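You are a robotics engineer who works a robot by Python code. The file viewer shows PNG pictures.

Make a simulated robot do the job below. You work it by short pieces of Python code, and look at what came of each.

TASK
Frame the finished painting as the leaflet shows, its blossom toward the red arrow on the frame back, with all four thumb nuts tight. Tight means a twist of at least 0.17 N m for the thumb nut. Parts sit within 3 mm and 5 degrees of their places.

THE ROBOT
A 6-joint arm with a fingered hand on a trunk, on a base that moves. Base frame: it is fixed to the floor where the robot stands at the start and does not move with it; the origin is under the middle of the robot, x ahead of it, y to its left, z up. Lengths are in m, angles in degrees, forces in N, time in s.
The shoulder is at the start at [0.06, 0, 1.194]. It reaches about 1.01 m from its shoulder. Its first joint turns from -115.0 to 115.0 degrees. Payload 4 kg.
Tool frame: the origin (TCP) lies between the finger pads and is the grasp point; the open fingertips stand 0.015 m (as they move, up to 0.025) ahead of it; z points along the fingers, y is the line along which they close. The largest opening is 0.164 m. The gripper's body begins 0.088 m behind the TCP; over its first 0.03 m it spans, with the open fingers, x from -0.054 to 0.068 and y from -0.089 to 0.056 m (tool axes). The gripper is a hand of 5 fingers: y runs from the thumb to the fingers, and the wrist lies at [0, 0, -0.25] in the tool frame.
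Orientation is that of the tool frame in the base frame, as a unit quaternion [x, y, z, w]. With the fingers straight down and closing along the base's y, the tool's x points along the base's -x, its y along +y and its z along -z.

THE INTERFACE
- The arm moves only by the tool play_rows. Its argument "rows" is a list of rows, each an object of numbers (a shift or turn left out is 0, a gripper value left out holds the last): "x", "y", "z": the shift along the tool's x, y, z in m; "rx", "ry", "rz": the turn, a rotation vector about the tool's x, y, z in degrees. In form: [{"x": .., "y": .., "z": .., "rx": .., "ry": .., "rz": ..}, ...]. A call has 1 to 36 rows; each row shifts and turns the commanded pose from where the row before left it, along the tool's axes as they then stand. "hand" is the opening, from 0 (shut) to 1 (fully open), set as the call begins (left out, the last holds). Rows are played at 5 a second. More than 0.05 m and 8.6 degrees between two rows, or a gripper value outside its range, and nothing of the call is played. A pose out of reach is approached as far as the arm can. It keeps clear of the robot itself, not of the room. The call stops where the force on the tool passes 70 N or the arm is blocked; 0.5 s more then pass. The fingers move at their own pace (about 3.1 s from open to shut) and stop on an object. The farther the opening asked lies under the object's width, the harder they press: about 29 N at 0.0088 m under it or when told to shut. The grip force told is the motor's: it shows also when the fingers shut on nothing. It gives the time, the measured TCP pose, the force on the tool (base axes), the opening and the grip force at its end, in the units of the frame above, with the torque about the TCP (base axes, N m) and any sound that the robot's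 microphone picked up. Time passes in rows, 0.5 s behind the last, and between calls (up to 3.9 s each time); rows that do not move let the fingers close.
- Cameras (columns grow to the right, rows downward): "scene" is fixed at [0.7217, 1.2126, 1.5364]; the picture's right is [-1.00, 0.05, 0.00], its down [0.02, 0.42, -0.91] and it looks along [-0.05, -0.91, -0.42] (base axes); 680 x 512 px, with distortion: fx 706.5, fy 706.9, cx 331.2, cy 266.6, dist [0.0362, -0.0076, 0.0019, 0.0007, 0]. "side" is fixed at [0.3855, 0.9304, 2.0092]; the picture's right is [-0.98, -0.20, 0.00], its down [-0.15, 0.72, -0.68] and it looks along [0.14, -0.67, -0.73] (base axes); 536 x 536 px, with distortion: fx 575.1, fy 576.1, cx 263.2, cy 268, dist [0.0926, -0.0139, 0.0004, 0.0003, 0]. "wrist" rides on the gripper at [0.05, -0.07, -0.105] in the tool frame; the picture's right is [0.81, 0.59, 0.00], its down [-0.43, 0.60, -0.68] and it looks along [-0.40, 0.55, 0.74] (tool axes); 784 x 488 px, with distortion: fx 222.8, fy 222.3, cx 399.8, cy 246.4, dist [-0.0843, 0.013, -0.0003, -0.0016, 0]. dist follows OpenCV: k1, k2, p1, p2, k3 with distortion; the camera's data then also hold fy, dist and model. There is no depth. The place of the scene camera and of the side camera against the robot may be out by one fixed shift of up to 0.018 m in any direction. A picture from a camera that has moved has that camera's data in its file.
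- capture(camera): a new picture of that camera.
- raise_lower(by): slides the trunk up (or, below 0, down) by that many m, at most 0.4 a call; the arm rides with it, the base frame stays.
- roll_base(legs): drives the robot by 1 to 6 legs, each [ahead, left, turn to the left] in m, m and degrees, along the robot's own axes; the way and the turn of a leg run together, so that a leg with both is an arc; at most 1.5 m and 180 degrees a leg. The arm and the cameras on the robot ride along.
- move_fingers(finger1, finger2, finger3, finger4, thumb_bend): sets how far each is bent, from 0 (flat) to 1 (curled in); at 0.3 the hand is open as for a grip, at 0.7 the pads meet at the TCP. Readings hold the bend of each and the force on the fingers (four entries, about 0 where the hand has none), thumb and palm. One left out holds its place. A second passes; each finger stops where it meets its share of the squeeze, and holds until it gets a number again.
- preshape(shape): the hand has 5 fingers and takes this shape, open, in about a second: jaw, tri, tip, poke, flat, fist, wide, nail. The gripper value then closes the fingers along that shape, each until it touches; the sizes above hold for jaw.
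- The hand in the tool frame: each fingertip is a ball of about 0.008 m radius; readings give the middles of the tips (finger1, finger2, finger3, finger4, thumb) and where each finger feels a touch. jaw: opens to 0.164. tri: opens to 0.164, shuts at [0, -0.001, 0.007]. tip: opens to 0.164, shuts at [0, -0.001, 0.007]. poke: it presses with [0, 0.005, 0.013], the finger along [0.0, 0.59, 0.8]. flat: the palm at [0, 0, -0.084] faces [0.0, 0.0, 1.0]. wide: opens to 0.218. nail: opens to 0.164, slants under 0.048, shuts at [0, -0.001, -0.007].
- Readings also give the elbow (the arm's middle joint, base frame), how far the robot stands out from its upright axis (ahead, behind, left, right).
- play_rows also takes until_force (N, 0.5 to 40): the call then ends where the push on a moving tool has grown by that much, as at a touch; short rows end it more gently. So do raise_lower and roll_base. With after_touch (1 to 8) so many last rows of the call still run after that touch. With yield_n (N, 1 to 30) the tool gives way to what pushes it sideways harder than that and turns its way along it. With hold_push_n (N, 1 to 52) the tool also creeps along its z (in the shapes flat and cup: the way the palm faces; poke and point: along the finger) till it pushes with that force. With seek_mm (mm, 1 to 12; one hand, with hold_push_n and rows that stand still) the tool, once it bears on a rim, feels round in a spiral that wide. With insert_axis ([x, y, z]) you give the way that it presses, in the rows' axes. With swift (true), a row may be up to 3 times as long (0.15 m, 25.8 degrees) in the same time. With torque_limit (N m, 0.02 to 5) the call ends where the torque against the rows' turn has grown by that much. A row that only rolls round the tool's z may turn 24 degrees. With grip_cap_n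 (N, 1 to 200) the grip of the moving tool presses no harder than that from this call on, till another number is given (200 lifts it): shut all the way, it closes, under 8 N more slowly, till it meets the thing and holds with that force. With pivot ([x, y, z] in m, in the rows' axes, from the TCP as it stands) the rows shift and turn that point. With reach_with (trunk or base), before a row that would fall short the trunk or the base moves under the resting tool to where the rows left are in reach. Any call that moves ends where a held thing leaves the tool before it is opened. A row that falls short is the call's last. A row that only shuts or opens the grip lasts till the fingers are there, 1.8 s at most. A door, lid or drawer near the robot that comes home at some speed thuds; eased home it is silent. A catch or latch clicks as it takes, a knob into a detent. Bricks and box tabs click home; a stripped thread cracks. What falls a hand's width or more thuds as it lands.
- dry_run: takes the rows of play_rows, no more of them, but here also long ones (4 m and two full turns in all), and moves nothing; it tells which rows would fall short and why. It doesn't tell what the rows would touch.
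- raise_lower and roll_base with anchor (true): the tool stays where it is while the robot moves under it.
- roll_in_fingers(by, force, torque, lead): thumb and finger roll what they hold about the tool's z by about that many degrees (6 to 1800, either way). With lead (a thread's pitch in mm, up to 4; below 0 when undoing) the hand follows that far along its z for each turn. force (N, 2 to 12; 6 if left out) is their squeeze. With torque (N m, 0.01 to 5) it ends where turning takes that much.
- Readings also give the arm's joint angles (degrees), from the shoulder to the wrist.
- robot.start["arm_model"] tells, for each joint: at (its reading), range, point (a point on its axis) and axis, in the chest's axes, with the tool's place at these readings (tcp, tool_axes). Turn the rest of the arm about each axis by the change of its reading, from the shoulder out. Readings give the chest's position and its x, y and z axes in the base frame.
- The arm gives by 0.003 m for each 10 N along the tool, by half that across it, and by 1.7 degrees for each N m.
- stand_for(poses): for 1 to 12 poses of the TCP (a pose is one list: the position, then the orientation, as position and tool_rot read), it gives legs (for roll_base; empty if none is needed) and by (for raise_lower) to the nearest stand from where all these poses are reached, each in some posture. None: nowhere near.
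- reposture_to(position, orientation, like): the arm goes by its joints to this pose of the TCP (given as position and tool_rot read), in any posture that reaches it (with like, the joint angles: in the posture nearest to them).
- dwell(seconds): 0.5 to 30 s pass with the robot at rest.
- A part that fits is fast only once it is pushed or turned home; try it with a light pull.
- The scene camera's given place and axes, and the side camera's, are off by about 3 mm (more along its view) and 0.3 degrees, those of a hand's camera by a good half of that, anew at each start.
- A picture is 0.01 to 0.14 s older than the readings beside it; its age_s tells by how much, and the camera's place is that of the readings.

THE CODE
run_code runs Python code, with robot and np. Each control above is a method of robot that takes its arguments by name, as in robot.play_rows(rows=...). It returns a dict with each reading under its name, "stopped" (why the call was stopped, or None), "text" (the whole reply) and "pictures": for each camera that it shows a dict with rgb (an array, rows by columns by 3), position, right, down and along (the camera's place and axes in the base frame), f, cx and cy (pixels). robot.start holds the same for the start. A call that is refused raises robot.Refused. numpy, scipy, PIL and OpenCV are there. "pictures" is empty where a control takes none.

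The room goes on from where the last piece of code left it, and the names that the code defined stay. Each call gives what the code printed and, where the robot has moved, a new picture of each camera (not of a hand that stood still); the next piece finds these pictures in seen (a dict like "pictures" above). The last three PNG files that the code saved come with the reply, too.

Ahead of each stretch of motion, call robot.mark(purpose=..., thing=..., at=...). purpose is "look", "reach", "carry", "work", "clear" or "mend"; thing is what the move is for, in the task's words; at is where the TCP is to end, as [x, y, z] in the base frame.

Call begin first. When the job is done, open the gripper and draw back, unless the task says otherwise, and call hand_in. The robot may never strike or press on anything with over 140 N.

Request:
begin()

```text
The code runs in /workdir/runs/start0.
clock: 0.0
position: [0.2443, -0.2725, 1.1456]
tool_rot: [0.0, 1.0, -0.001, 0.0]
ft_force: [1.1, 0.2, 0.2]
ft_torque: [-0.01, 0.03, 0.02]
width: 0.1638
gripper_force: 0.1
shape: jaw
bend: [0.3, 0.3, 0.3, 0.3, 0.3]
finger forces: [0.0, 0.1, 0.0, 0.0, 0.1, 0.0]
fingertips: [[0.0849, -0.0286, 0.007], [0.053, 0.073, 0.0072], [-0.053, 0.0729, 0.007], [-0.0855, -0.0276, 0.0071], [0.0001, -0.0898, 0.0068]]
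joint angles: [56.0, -14.2, 0.0, 131.2, 0.0, 63.0, -146.0]
elbow: [0.0325, 0.0395, 1.5461]
trunk travel left (down, up): [-0.722, 0.268]
robot x, y, heading: [0.0013, -0.0039, 0.1]
stands out: [0.341, 0.308, 0.308, 0.371]
chest position: [0.0007, -0.0002, 1.1928]
chest axes: [[1.0, 0.0, 0.0], [0.0, 1.0, -0.0003], [0.0, 0.0003, 1.0]]
at 0 s; pictures: scene, wrist, side
```

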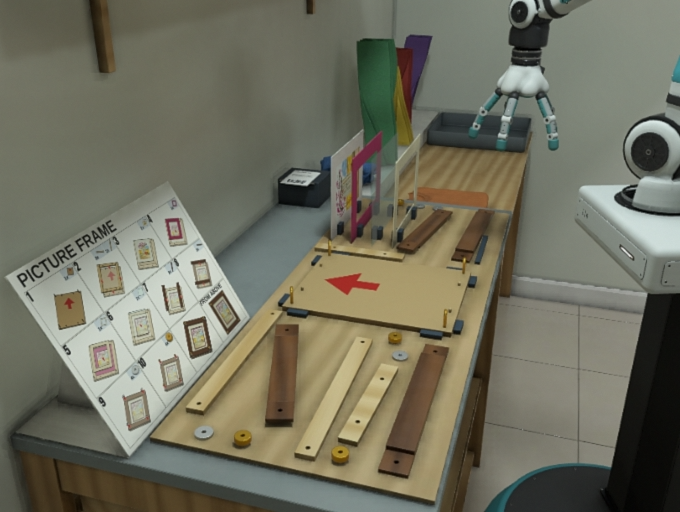

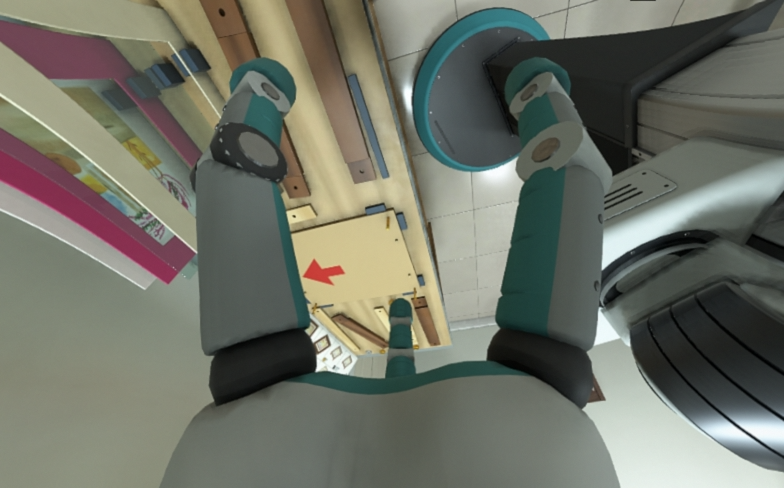

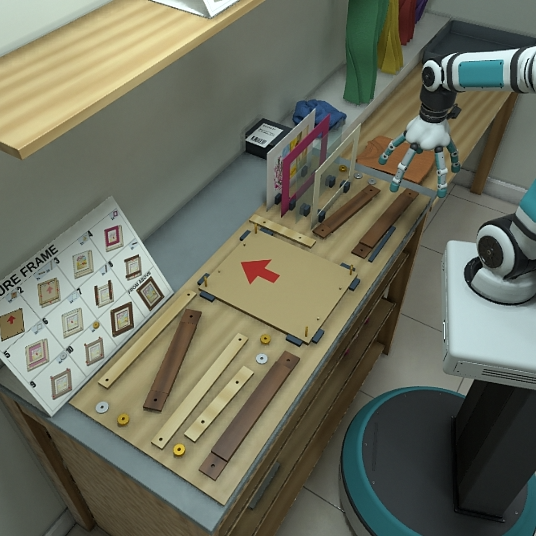

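```python
from PIL import Image
import cv2, json
print(robot.start.keys())
for k,v in robot.start.items():
    if k!='pictures': print(k, v)
for c,p in robot.start['pictures'].items():
    print(c,{k:(v if k!='rgb' else v.shape) for k,v in p.items()})
def crop(img,box,s,name):
    im=Image.fromarray(img).crop(box)
    im=im.resize((int(im.width*s),int(im.height*s)),Image.BICUBIC); im.save(name)
P0=robot.start['pictures']
crop(P0['scene']['rgb'],(0,170,260,470),4,'a.png')
crop(P0['side']['rgb'],(0,185,185,425),5,'b.png')
crop(P0['scene']['rgb'],(290,110,530,290),5,'c.png')
```

```text
dict_keys(['stopped', 'text', 'clock', 'position', 'tool_rot', 'ft_force', 'ft_torque', 'width', 'gripper_force', 'shape', 'bend', 'finger forces', 'fingertips', 'joint angles', 'elbow', 'trunk travel left (down, up)', 'robot x, y, heading', 'stands out', 'chest position', 'chest axes', 'pictures', 'arm_model'])
stopped None
text clock: 0.0
position: [0.2443, -0.2725, 1.1456]
tool_rot: [0.0, 1.0, -0.001, 0.0]
ft_force: [1.1, 0.2, 0.2]
ft_torque: [-0.01, 0.03, 0.02]
width: 0.1638
gripper_force: 0.1
shape: jaw
bend: [0.3, 0.3, 0.3, 0.3, 0.3]
finger forces: [0.0, 0.1, 0.0, 0.0, 0.1, 0.0]
fingertips: [[0.0849, -0.0286, 0.007], [0.053, 0.073, 0.0072], [-0.053, 0.0729, 0.007], [-0.0855, -0.0276, 0.0071], [0.0001, -0.0898, 0.0068]]
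joint angles: [56.0, -14.2, 0.0, 131.2, 0.0, 63.0, -146.0]
elbow: [0.0325, 0.0395, 1.5461]
trunk travel left (down, up): [-0.722, 0.268]
robot x, y, heading: [0.0013, -0.0039, 0.1]
stands out: [0.341, 0.308, 0.308, 0.371]
chest position: [0.0007, -0.0002, 1.1928]
chest axes: [[1.0, 0.0, 0.0], [0.0, 1.0, -0.0003], [0.0, 0.0003, 1.0]]
clock 0.0
position [0.2443, -0.2725, 1.1456]
tool_rot [0.0, 1.0, -0.001, 0.0]
ft_force [1.1, 0.2, 0.2]
ft_torque [-0.01, 0.03, 0.02]
width 0.1638
gripper_force 0.1
shape jaw
bend [0.3, 0.3, 0.3, 0.3, 0.3]
finger forces [0.0, 0.1, 0.0, 0.0, 0.1, 0.0]
fingertips [[0.0849, -0.0286, 0.007], [0.053, 0.073, 0.0072], [-0.053, 0.0729, 0.007], [-0.0855, -0.0276, 0.0071], [0.0001, -0.0898, 0.0068]]
joint angles [56.0, -14.2, 0.0, 131.2, 0.0, 63.0, -146.0]
elbow [0.0325, 0.0395, 1.5461]
trunk travel left (down, up) [-0.722, 0.268]
robot x, y, heading [0.0013, -0.0039, 0.1]
stands out [0.341, 0.308, 0.308, 0.371]
chest position [0.0007, -0.0002, 1.1928]
chest axes [[1.0, 0.0, 0.0], [0.0, 1.0, -0.0003], [0.0, 0.0003, 1.0]]
arm_model {'at': [56.0, -14.2, 0.0, 131.24, 0.0, 62.95, -145.99], 'range': [[-112.0, 112.0], [-18.0, 155.0], [0.0, 0.0], [2.0, 147.0], [-164.0, 164.0], [-81.0, 81.0], [-172.0, 172.0]], 'point': [[0.06, -0.0003, -0.0997], [0.06, -0.0004, 0.0003], [0.0454, 0.0211, 0.1029], [0.0327, 0.04, 0.3519], [0.107, -0.0702, 0.3277], [0.2439, -0.2732, 0.2027], [0.244, -0.2732, 0.1327]], 'axis': [[0.0, 0.0003, -1.0], [0.829, 0.5592, 0.0002], [0.0, 0.0, 0.0], [0.829, 0.5592, 0.0002], [0.4981, -0.7383, -0.4548], [0.829, 0.5593, 0.0001], [0.0001, 0.0001, -1.0]], 'slides': [False, False, False, False, False, False, False], 'tcp': [0.244, -0.2731, -0.0473], 'tool_axes': [[-1.0, 0.0001, -0.0001], [0.0001, 1.0, 0.0001], [0.0001, 0.0001, -1.0]]}
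scene {'position': array([0.7217, 1.2126, 1.5364]), 'right': array([-0.9985,  0.054 ,  0.    ]), 'down': array([ 0.0228,  0.422 , -0.9063]), 'along': array([-0.0489, -0.905 , -0.4226]), 'f': 706.5, 'cx': 331.2, 'cy': 266.6, 'fy': 706.9, 'dist': array([ 0.0362, -0.0076,  0.0019,  0.0007,  0.    ]), 'model': 'radial', 'age_s': 0.045, 'rgb': (512, 680, 3)}
wrist {'position': array([ 0.195 , -0.3423,  1.252 ]), 'right': array([-8.092e-01,  5.877e-01, -2.000e-04]), 'down': array([0.4325, 0.5957, 0.6768]), 'along': array([ 0.3979,  0.5476, -0.7361]), 'f': 222.8, 'cx': 399.8, 'cy': 246.4, 'fy': 222.3, 'dist': array([-0.0843,  0.013 , -0.0003, -0.0016,  0.    ]), 'model': 'radial', 'age_s': 0.015, 'rgb': (488, 784, 3)}
side {'position': array([0.3855, 0.9304, 2.0092]), 'right': array([-0.9789, -0.2043,  0.    ]), 'down': array([-0.1493,  0.7152, -0.6828]), 'along': array([ 0.1395, -0.6684, -0.7306]), 'f': 575.1, 'cx': 263.2, 'cy': 268.0, 'fy': 576.1, 'dist': array([ 0.0926, -0.0139,  0.0004,  0.0003,  0.    ]), 'model': 'radial', 'age_s': 0.025, 'rgb': (536, 536, 3)}
at 0 s; pictures: a.png, b.png, c.png
```

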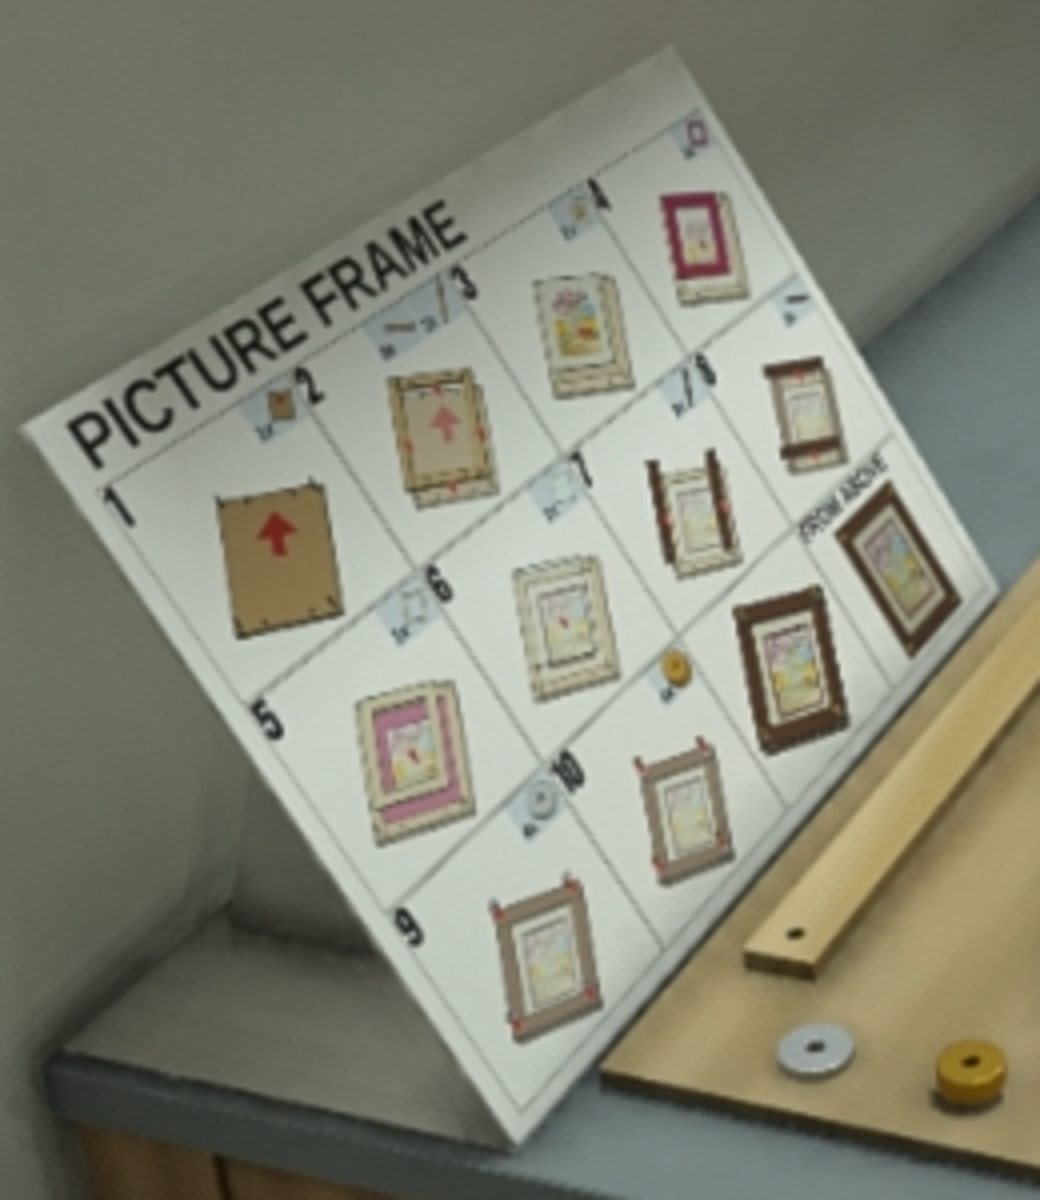

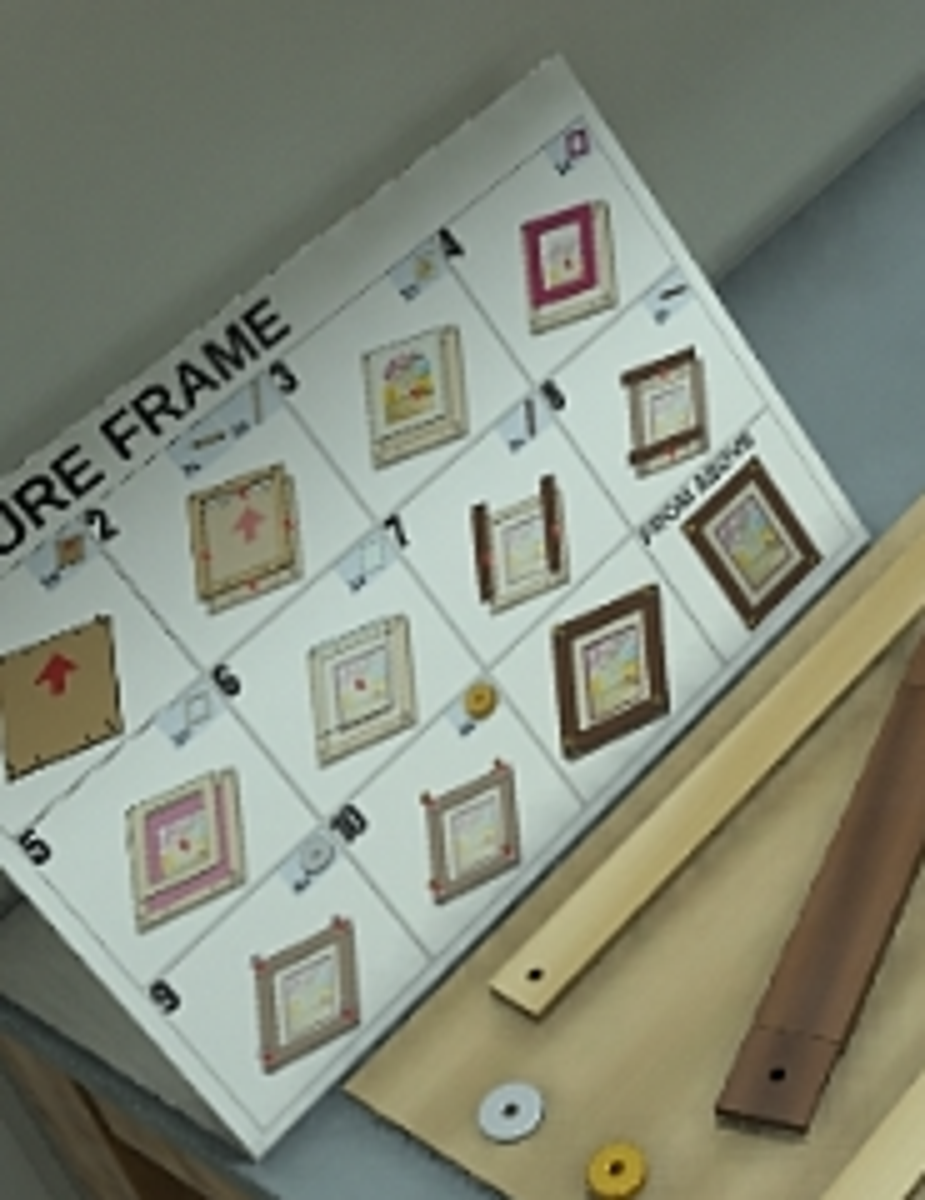

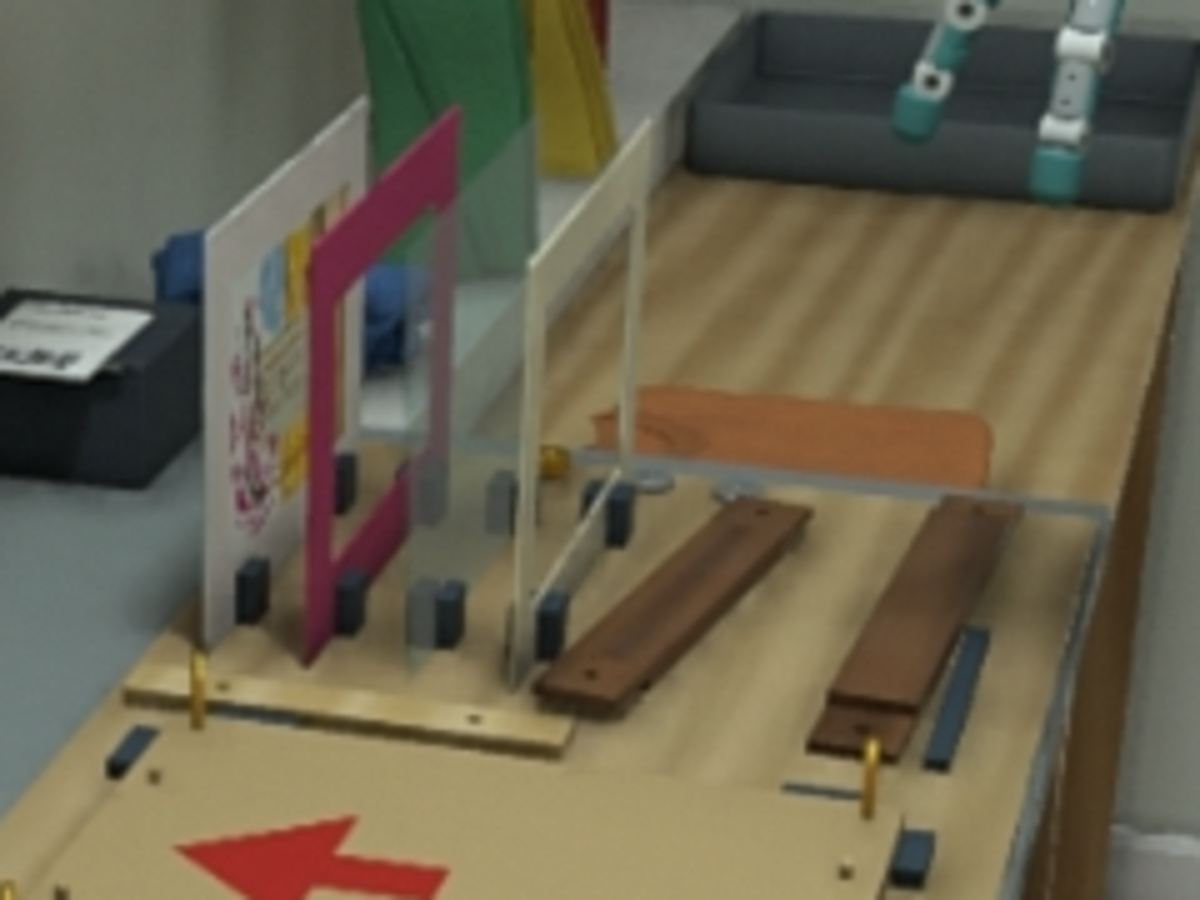

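```python
def cap(c):
    r=robot.capture(camera=c)
    return r['pictures'][c]
def avg(c,n=8):
    ps=[cap(c) for i in range(n)]
    p=dict(ps[-1]); p['rgb']=np.clip(np.mean([q['rgb'].astype(float) for q in ps],0),0,255).astype(np.uint8)
    p['std']=np.std([q['rgb'].astype(float) for q in ps],0).mean()
    return p
r=robot.capture(camera='scene'); print(r['text'])
A0={c:avg(c) for c in ['scene','side','wrist']}
print([A0[c]['std'] for c in A0])
src=np.float32([[22/4,170+428/4],[672/4,170+45/4],[1000/4,170+590/4],[515/4,170+1145/4]])-0.375
dst=np.float32([[0,0],[1400,0],[1400,1000],[0,1000]])
H=cv2.getPerspectiveTransform(src,dst)
Image.fromarray(cv2.warpPerspective(A0['scene']['rgb'],H,(1400,1000),flags=cv2.INTER_CUBIC)).save('a.png')
crop(A0['side']['rgb'],(60,280,320,510),5,'b.png')
crop(A0['side']['rgb'],(190,90,450,350),5,'c.png')
```

```text
taken
[np.float64(0.6909727960938365), np.float64(0.6899101073013267), np.float64(3.366865366880971)]
at 0 s; pictures: a.png, b.png, c.png
```

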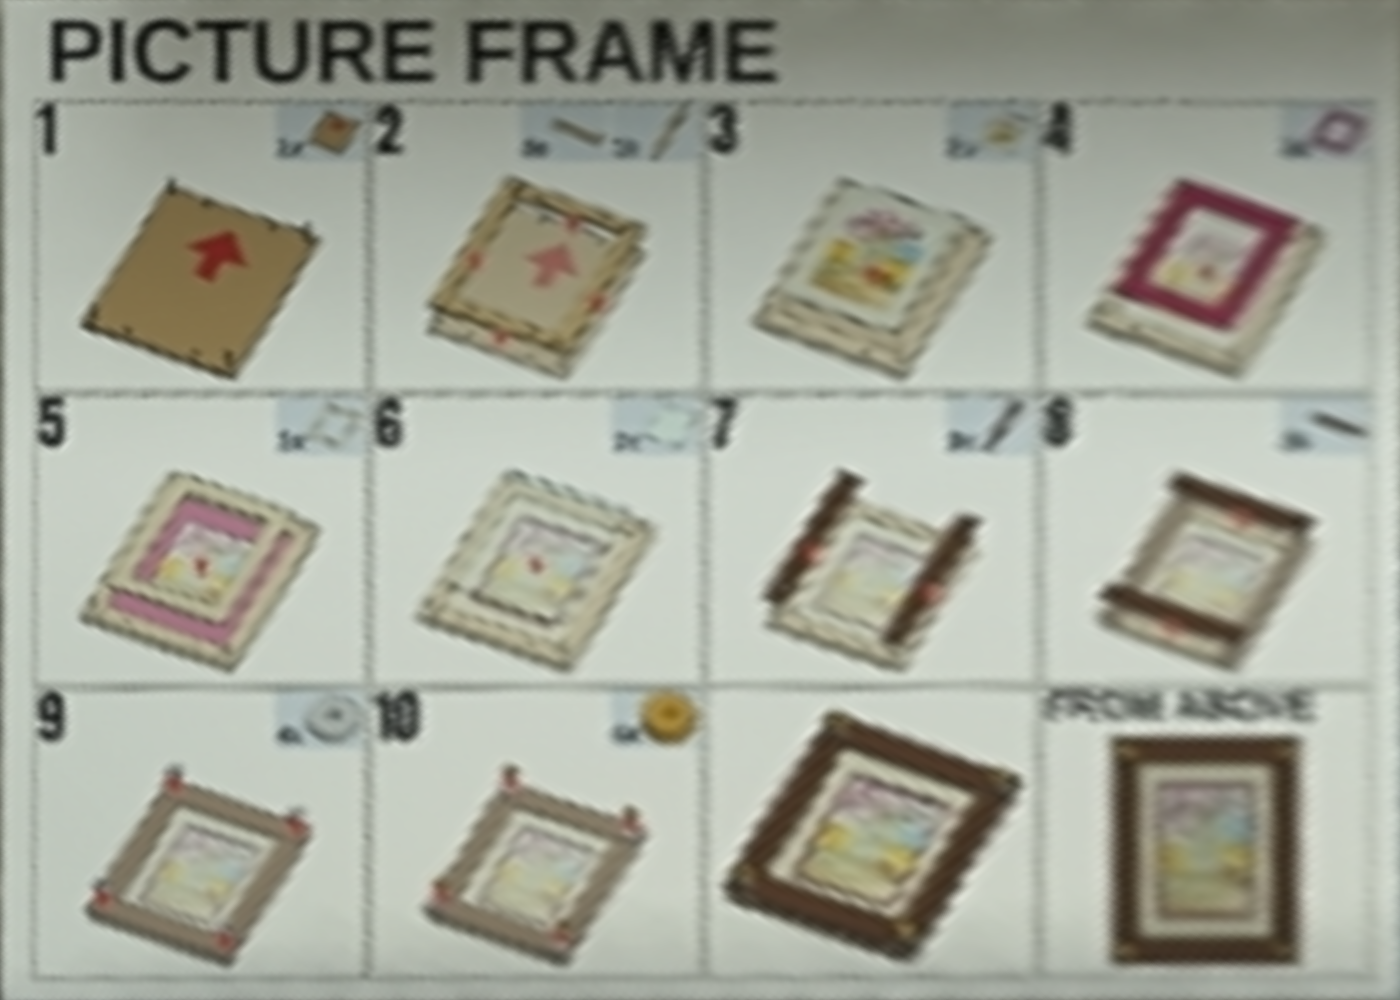

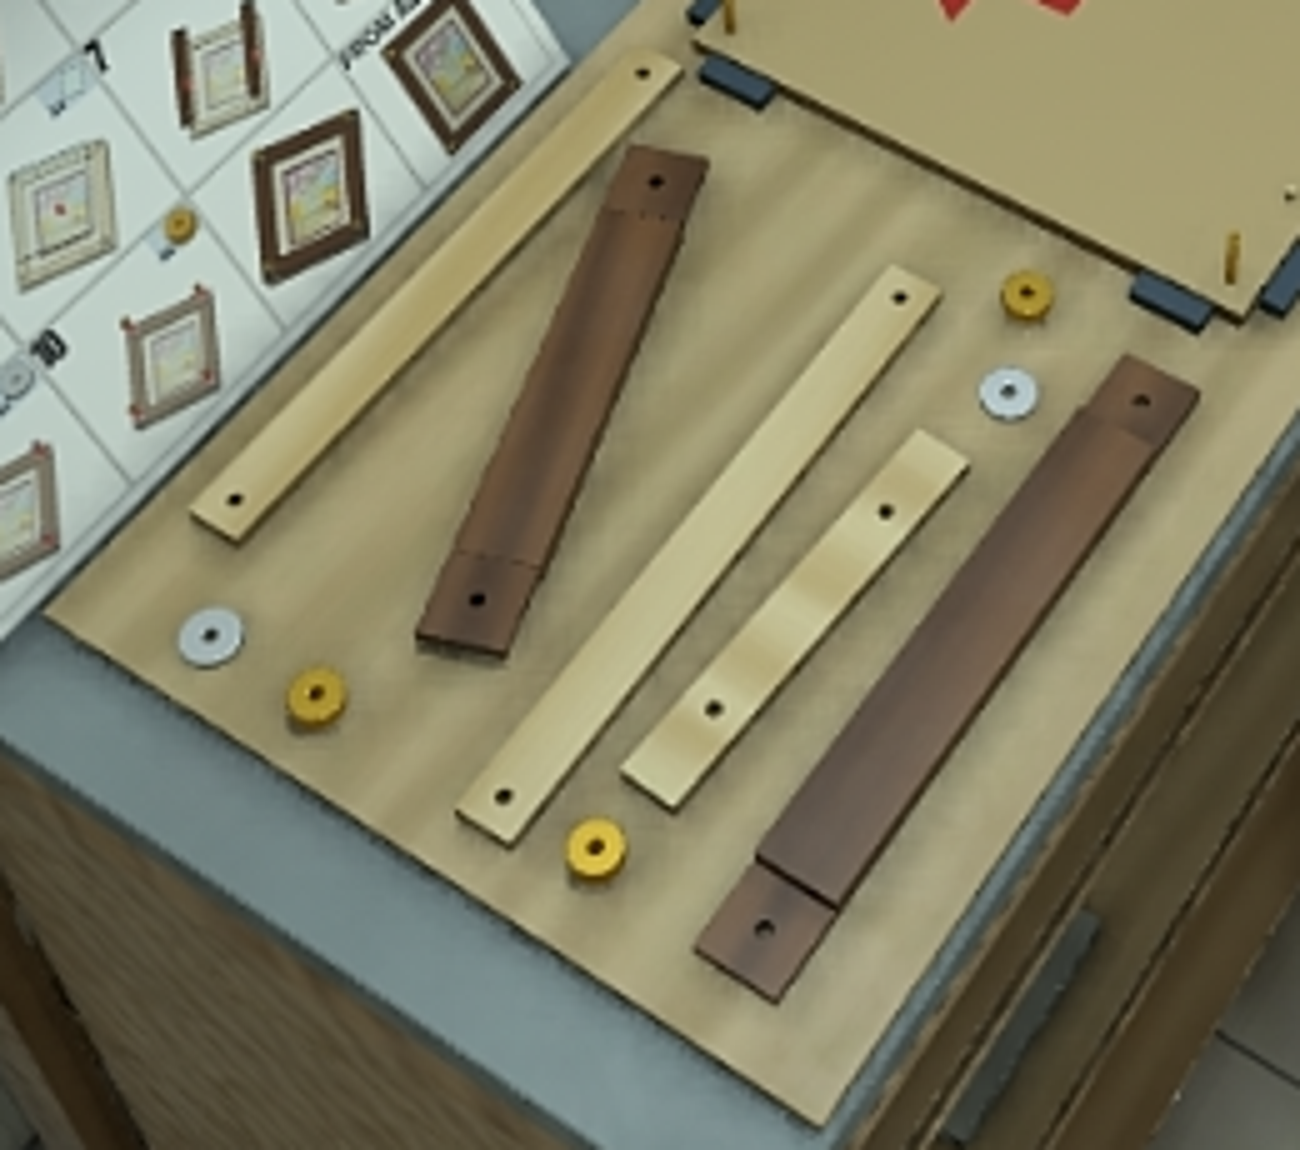

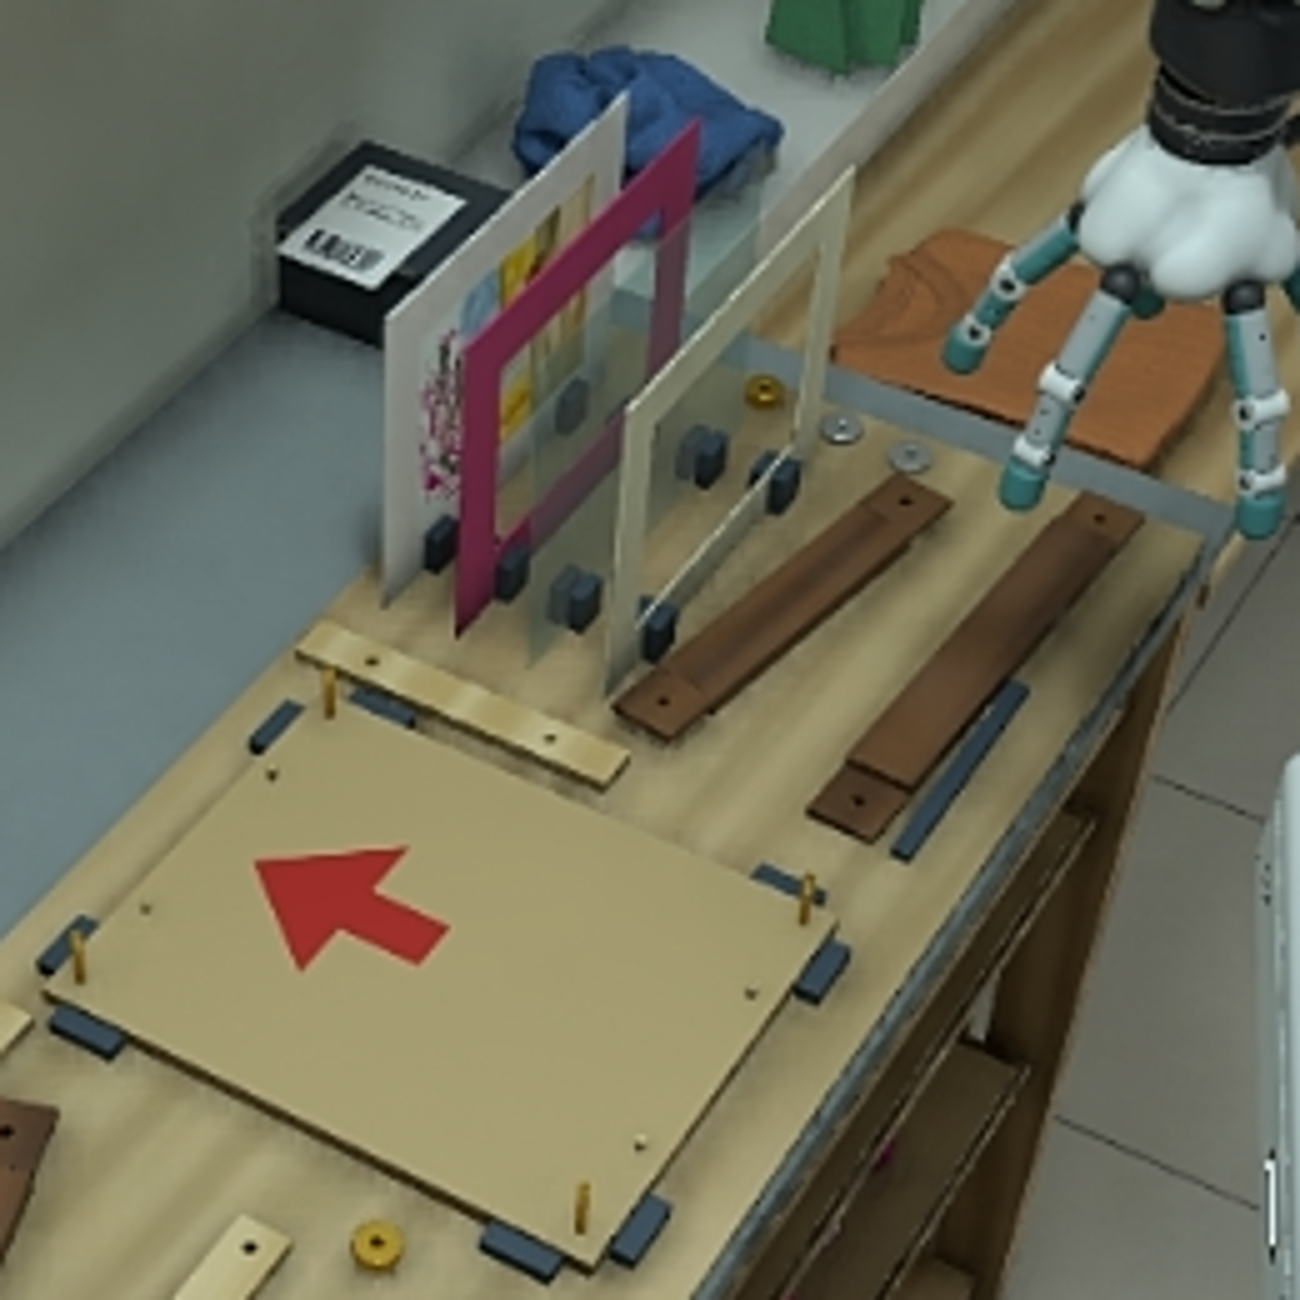

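```python
from scipy.spatial.transform import Rotation as Rot
from scipy.optimize import least_squares
np.set_printoptions(precision=4,suppress=True,linewidth=160)
def camR(c):
    R=np.array([c['right'],c['down'],c['along']],float)
    u,s,vt=np.linalg.svd(R); return u@vt
def proj(c,X):
    X=np.asarray(X,float); one=X.ndim==1; X=np.atleast_2d(X)
    q=(X-c['position'])@camR(c).T
    x=q[:,0]/q[:,2]; y=q[:,1]/q[:,2]; k1,k2,p1,p2,k3=c['dist']
    r2=x*x+y*y; rad=1+k1*r2+k2*r2*r2+k3*r2**3
    xd=x*rad+2*p1*x*y+p2*(r2+2*x*x); yd=y*rad+p1*(r2+2*y*y)+2*p2*x*y
    o=np.stack([c['f']*xd+c['cx'],c['fy']*yd+c['cy']],1)
    return o[0] if one else o
def ray(c,px):
    xd=(px[0]-c['cx'])/c['f']; yd=(px[1]-c['cy'])/c['fy']; k1,k2,p1,p2,k3=c['dist']
    x,y=xd,yd
    for i in range(60):
        r2=x*x+y*y; rad=1+k1*r2+k2*r2*r2+k3*r2**3
        x=(xd-(2*p1*x*y+p2*(r2+2*x*x)))/rad; y=(yd-(p1*(r2+2*y*y)+2*p2*x*y))/rad
    d=camR(c).T@np.array([x,y,1.]); return d/np.linalg.norm(d)
def onz(c,px,z):
    d=ray(c,px); return c['position']+d*(z-c['position'][2])/d[2]
def tri(obs):
    A=np.zeros((3,3)); b=np.zeros(3)
    for c,px in obs:
        d=ray(c,px); M=np.eye(3)-np.outer(d,d); A+=M; b+=M@c['position']
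    X=np.linalg.solve(A,b)
    return X,[np.round(proj(c,X)-px,2) for c,px in obs]
def uncrop(p,box,s): return np.array([box[0]+(p[0]+.5)/s-.5, box[1]+(p[1]+.5)/s-.5])
S,D,W=A0['scene'],A0['side'],A0['wrist']
print(tri([(S,(204,432)),(D,(102,407))]))
print(tri([(S,(400,356)),(D,(261.5,358))]))
print(tri([(S,(327,280)),(D,(241,262)),(W,(303,275))]))
crop(S['rgb'],(140,300,480,512),4,'a.png')
crop(S['rgb'],(260,180,510,350),5,'b.png')
crop(W['rgb'],(180,0,480,380),3.5,'c.png')
```

```text
(array([0.8596, 0.3738, 0.8842]), [array([1.02, 0.57]), array([-0.64, -0.46])])
(array([0.5466, 0.1802, 0.8811]), [array([0.31, 0.17]), array([-0.19, -0.17])])
(array([ 0.6636, -0.1258,  0.8757]), [array([-2.52,  2.06]), array([ 1.57, -2.41]), array([1.8 , 0.33])])
at 0 s; pictures: a.png, b.png, c.png
```

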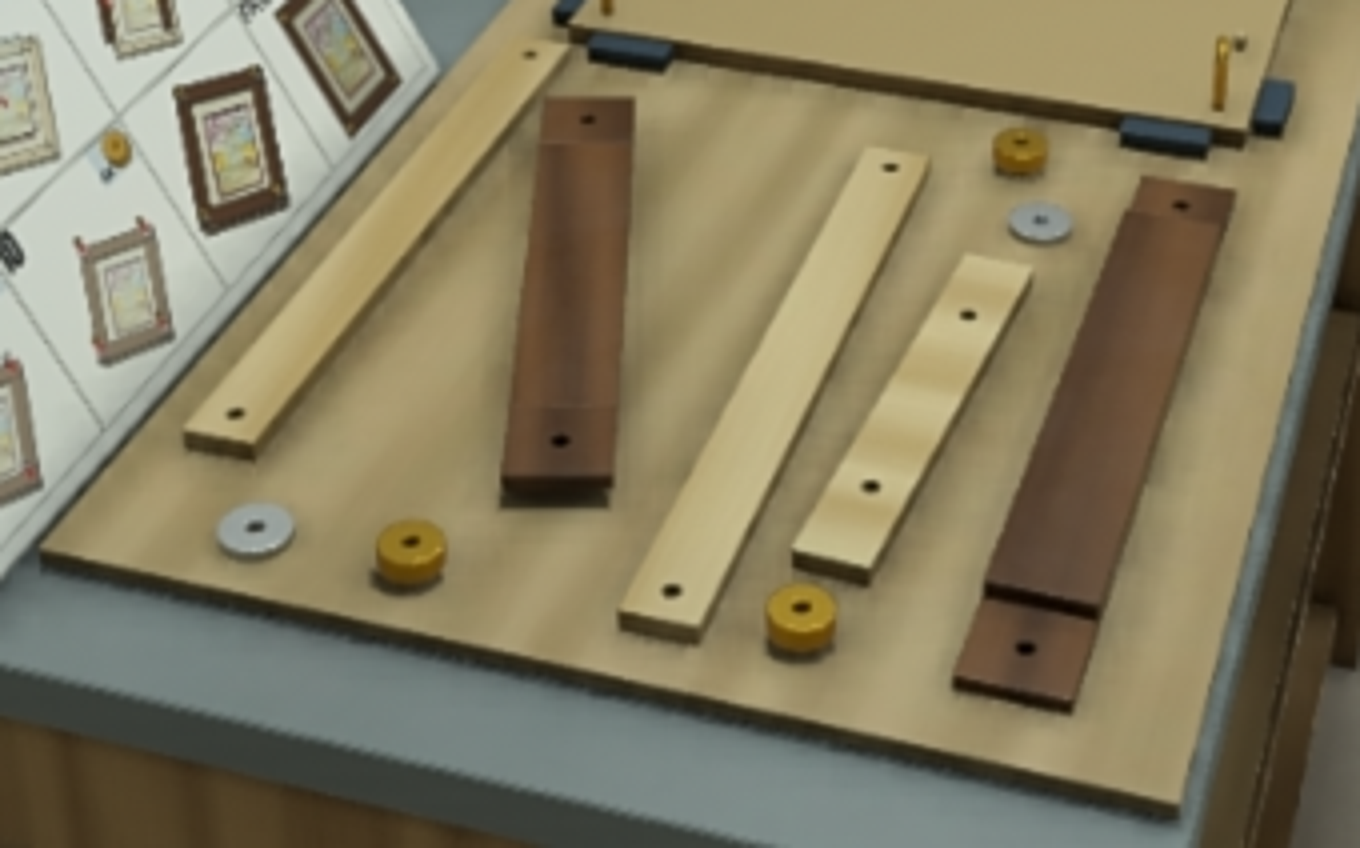

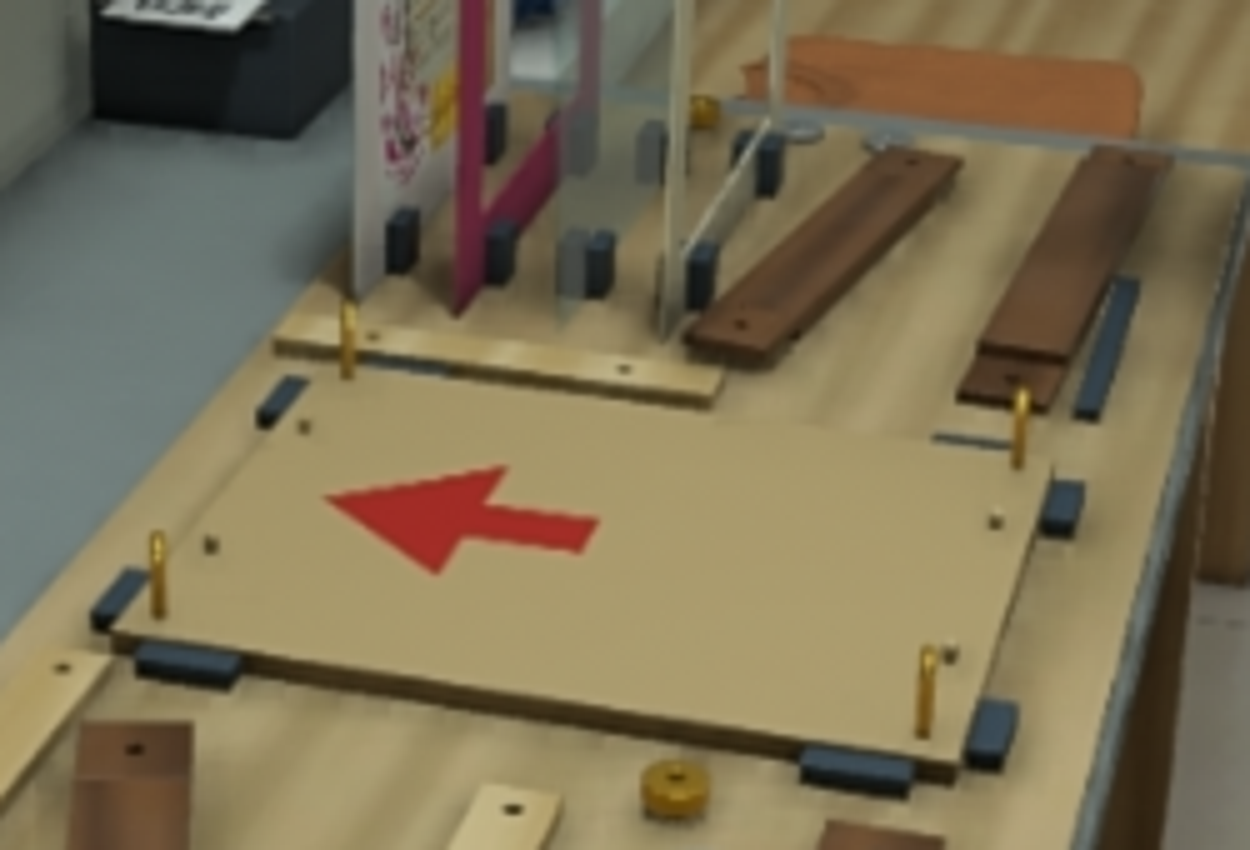

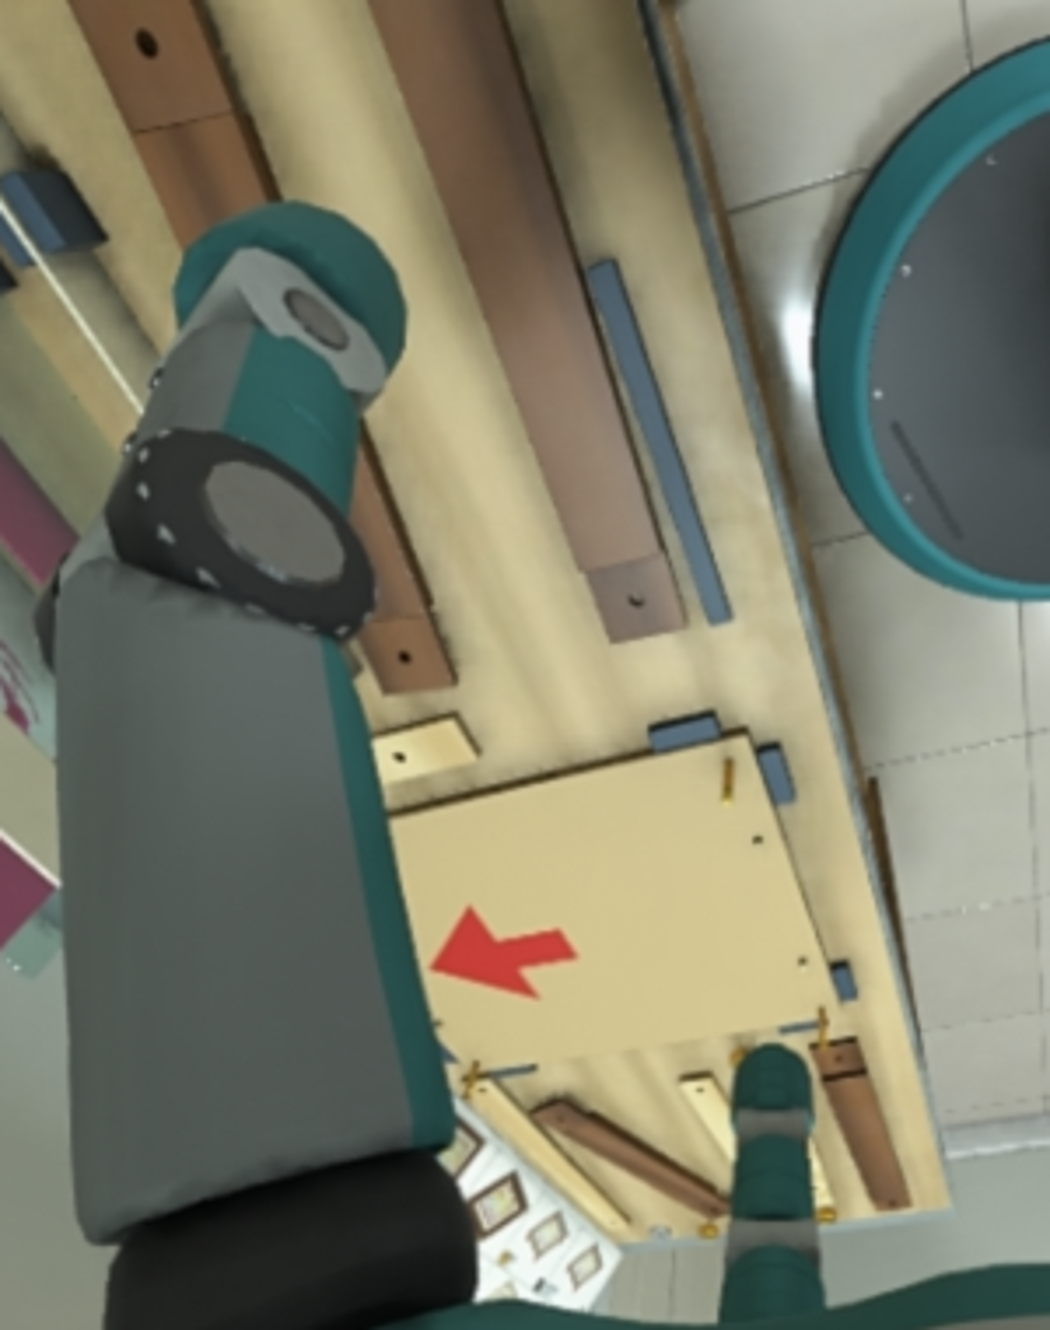

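```python
def gray(img): return img.astype(float).mean(2)
def blob(img,p,r=3.0,it=4,sign=1):
    g=gray(img)*sign; p=np.array(p,float)
    for i in range(it):
        R=int(np.ceil(r*1.6))+1
        x0,y0=int(round(p[0])),int(round(p[1]))
        ys,xs=np.mgrid[y0-R:y0+R+1,x0-R:x0+R+1]
        w=g[ys,xs]; d=np.hypot(xs-p[0],ys-p[1])
        ring=(d>r*0.85)&(d<r*1.25)
        bg=np.median(w[ring]); dep=bg-w[d<r].min()
        m=np.clip(bg-w-0.2*dep,0,None)*(d<r)
        if m.sum()==0: break
        p=np.array([(m*xs).sum(),(m*ys).sum()])/m.sum()
    return p
OB={}
def add(cn,box,s,d,r=None):
    for k,p in d.items():
        q=uncrop(p,box,s)
        if r: 
            q2=blob(A0[cn]['rgb'],q,r)
            if np.linalg.norm(q2-q)<0.7: q=q2
            else: print('noref',cn,k,q,q2)
        OB.setdefault(k,{})[cn]=q
add('scene',(140,300),4,dict(LS1a=(530,55),LS1b=(236,414),SR1a=(588,120),SR1b=(560,441),LS2a=(890,167),LS2b=(672,591),SS1a=(968,315),SS1b=(871,486),LR1a=(1181,205),LR1b=(1025,648),W1=(255,526),W2=(1039,220),N1=(410,541),N2=(801,607),N3=(1020,142)),3)
add('scene',(260,180),5,dict(SS2a=(373,336),SS2b=(625,369),SR2a=(741,324),SR2b=(912,161),LR2a=(1015,380),LR2b=(1131,160)),2.5)
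add('scene',(260,180),5,dict(Ba0=(348,376),Ba1=(348,306),Bb0=(1018,465),Bb1=(1022,392),Bc0=(159,614),Bc1=(157,535),Bd0=(924,735),Bd1=(928,650),Pa=(304,426),Pc=(210,545),Pb=(995,521),Pd=(950,654),At=(325,496),A1=(509,464),A2=(438,575),A3=(600,520),A4=(580,553)))
add('side',(60,280),5,dict(LS1a=(642,73),LS1b=(235,499),SR1a=(656,182),SR1b=(477,600),LS2a=(899,297),LS2b=(504,796),SS1a=(885,511),SS1b=(713,708),LR1a=(1141,400),LR1b=(764,928),W1=(210,634),W2=(1008,390),N1=(316,692),N2=(596,847),N3=(1026,291)),2.8)
add('side',(190,90),5,dict(SS2a=(372,661),SS2b=(549,738),SR2a=(663,701),SR2b=(905,501),LR2a=(858,800),LR2b=(1099,518),N4=(764,387),W3=(841,427),W4=(909,456)),2.4)
add('side',(190,90),5,dict(Ba0=(329,715),Ba1=(328,670),Bb0=(805,920),Bb1=(809,876),Bc0=(81,980),Bc1=(76,934),Bd0=(581,1229),Bd1=(584,1185),Pa=(272,775),Pc=(146,908),Pb=(751,993),Pd=(640,1143),At=(254,861),A1=(410,846),A2=(301,973),A3=(450,929),A4=(418,966)))
add('wrist',(180,0),3.5,dict(SR2a=(404,657),LR2a=(636,600),SS2b=(399,757)),3)
add('wrist',(180,0),3.5,dict(SR2b=(147,43)),6)
add('wrist',(180,0),3.5,dict(Bb0=(729,762),Bb1=(727,801),Pb=(757,840),Pd=(802,961),At=(429,968),A1=(470,905),A2=(541,999),A3=(561,929),A4=(578,957),LS1a=(482,1090),SR1a=(559,1117),LS2a=(699,1089),LR1a=(841,1057)))
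def toolT(r):
    return np.array(r['position'],float),Rot.from_quat(r['tool_rot']).as_matrix()
p0,R0=toolT(robot.start)
tips=np.array(robot.start['fingertips'])@R0.T+p0
def overlay(c,pts,box,s,name=None,lines=(),col=(0,255,0)):
    im=Image.fromarray(c['rgb']).crop(box); im=np.array(im.resize((int(im.width*s),int(im.height*s)),Image.BICUBIC))
    f=lambda X:(proj(c,X)-np.array(box[:2])+.5)*s-.5
    for X in pts:
        q=f(X)
        if np.abs(q).max()<1e4: cv2.drawMarker(im,(int(round(q[0])),int(round(q[1]))),col,cv2.MARKER_CROSS,9,1)
    for L in lines:
        L=np.array(L); LL=np.concatenate([np.linspace(L[i],L[i+1],12) for i in range(len(L)-1)])
        q=f(LL); cv2.polylines(im,[np.round(np.clip(q,-1e4,1e4)*16).astype(np.int32)],False,col,1,cv2.LINE_AA,4)
    if name: Image.fromarray(im).save(name)
    return im
overlay(S,tips,(455,60,575,165),9,'a.png'); overlay(D,tips,(370,120,475,205),10,'b.png')
for k,o in OB.items():
    if len(o)>1: print(k,*tri([(A0[c],p) for c,p in o.items() if c!='wrist']), tri([(A0[c],p) for c,p in o.items()])[1] if 'wrist' in o else '')
```

```text
noref scene LR2b [485.8 211.6] [486.193  213.0936]
LS1a [0.7689 0.0356 0.8917] [array([0.63, 0.36]), array([-0.43, -0.33])] [array([-1.62,  2.3 ]), array([ 0.62, -2.87]), array([1.57, 0.  ])]
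LS1b [0.8744 0.3108 0.89  ] [array([0.97, 0.54]), array([-0.63, -0.44])] 
SR1a [0.741  0.1039 0.895 ] [array([0.71, 0.41]), array([-0.48, -0.37])] [array([-1.67,  2.43]), array([ 0.52, -2.88]), array([1.49, 0.02])]
SR1b [0.7506 0.3392 0.8932] [array([0.86, 0.49]), array([-0.53, -0.43])] 
LS2a [0.6082 0.1442 0.8901] [array([0.57, 0.33]), array([-0.37, -0.31])] [array([-1.77,  2.42]), array([ 0.48, -2.5 ]), array([1.39, 0.18])]
LS2b [0.7109 0.421  0.8884] [array([0.91, 0.53]), array([-0.53, -0.47])] 
SS1a [0.5874 0.2585 0.889 ] [array([0.71, 0.41]), array([-0.44, -0.39])] 
SS1b [0.6364 0.3661 0.8883] [array([0.72, 0.42]), array([-0.42, -0.39])] 
LR1a [0.4851 0.1751 0.886 ] [array([0.44, 0.24]), array([-0.27, -0.25])] [array([-0.96,  2.48]), array([ 0.83, -1.66]), array([0.45, 0.61])]
LR1b [0.5909 0.451  0.8836] [array([0.64, 0.38]), array([-0.35, -0.36])] 
W1 [0.8603 0.3736 0.8853] [array([1.04, 0.59]), array([-0.65, -0.47])] 
W2 [0.5472 0.1817 0.8846] [array([0.55, 0.31]), array([-0.35, -0.31])] 
N1 [0.8028 0.3938 0.8921] [array([0.98, 0.56]), array([-0.6 , -0.46])] 
N2 [0.6663 0.4356 0.8912] [array([0.99, 0.59]), array([-0.57, -0.53])] 
N3 [0.549  0.1309 0.8933] [array([0.49, 0.28]), array([-0.32, -0.28])] 
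SS2a [ 0.6342 -0.2674  0.8946] [array([0.39, 0.23]), array([-0.28, -0.22])] 
SS2b [ 0.5238 -0.2261  0.894 ] [array([0.35, 0.2 ]), array([-0.25, -0.2 ])] [array([-1.65,  2.36]), array([ 1.14, -2.73]), array([2.22, 0.68])]
SR2a [ 0.4657 -0.2648  0.8976] [array([0.28, 0.16]), array([-0.2 , -0.17])] [array([-1.64,  2.3 ]), array([ 1.22, -2.65]), array([2.35, 0.92])]
SR2b [ 0.3471 -0.4663  0.899 ] [array([0.18, 0.1 ]), array([-0.13, -0.11])] [array([-1.39,  2.  ]), array([ 1.64, -2.76]), array([4.34, 4.02])]
LR2a [ 0.3506 -0.2165  0.8893] [array([0.08, 0.04]), array([-0.05, -0.05])] [array([-1.83,  2.16]), array([ 1.16, -2.21]), array([2.05, 0.89])]
LR2b [ 0.2316 -0.4785  0.8937] [array([-0.25, -0.13]), array([0.18, 0.15])] 
Ba0 [ 0.6479 -0.2156  0.8978] [array([0.45, 0.26]), array([-0.32, -0.25])] 
Ba1 [ 0.6481 -0.2158  0.9314] [array([0.37, 0.21]), array([-0.27, -0.21])] 
Bb0 [ 0.3704 -0.1176  0.894 ] [array([0.3 , 0.16]), array([-0.2 , -0.17])] [array([-1.54,  2.33]), array([ 0.92, -2.11]), array([1.52, 0.72])]
Bb1 [ 0.3719 -0.1162  0.9285] [array([0.23, 0.12]), array([-0.16, -0.13])] [array([-1.53,  2.4 ]), array([ 1.06, -2.04]), array([1.37, 0.87])]
Bc0 [0.7319 0.0012 0.8954] [array([0.74, 0.43]), array([-0.51, -0.39])] 
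Bc1 [0.7321 0.0001 0.9291] [array([0.63, 0.36]), array([-0.44, -0.34])] 
Bd0 [0.4546 0.1029 0.8921] [array([0.32, 0.18]), array([-0.21, -0.18])] 
Bd1 [0.4552 0.1032 0.9273] [array([0.5 , 0.27]), array([-0.32, -0.29])] 
Pa [ 0.669  -0.1627  0.898 ] [array([0.73, 0.42]), array([-0.52, -0.4 ])] 
Pc [ 0.7113 -0.0524  0.8977] [array([0.7, 0.4]), array([-0.48, -0.37])] 
Pb [ 0.3927 -0.059   0.8969] [array([0.57, 0.3 ]), array([-0.39, -0.33])] [array([-1.46,  2.86]), array([ 0.9 , -2.44]), array([1.41, 0.81])]
Pd [0.434  0.0482 0.8954] [array([0.25, 0.14]), array([-0.16, -0.15])] [array([-1.73,  2.47]), array([ 0.86, -2.01]), array([1.23, 0.57])]
At [ 0.6635 -0.0984  0.8961] [array([0.48, 0.27]), array([-0.34, -0.26])] [array([-1.64,  2.47]), array([ 0.95, -2.81]), array([1.76, 0.31])]
A1 [ 0.5843 -0.128   0.8946] [array([0.53, 0.3 ]), array([-0.37, -0.3 ])] [array([-1.33,  2.24]), array([ 0.75, -2.48]), array([1.65, 0.36])]
A2 [ 0.6218 -0.0268  0.895 ] [array([0.62, 0.35]), array([-0.42, -0.34])] [array([-1.55,  2.47]), array([ 0.68, -2.71]), array([1.63, 0.25])]
A3 [ 0.5521 -0.0732  0.8945] [array([0.57, 0.32]), array([-0.39, -0.32])] [array([-1.45,  2.5 ]), array([ 0.77, -2.55]), array([1.56, 0.44])]
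A4 [ 0.5635 -0.0445  0.8943] [array([0.56, 0.31]), array([-0.38, -0.32])] [array([-1.61,  2.49]), array([ 0.72, -2.64]), array([1.68, 0.34])]
at 0 s; pictures: a.png, b.png
```

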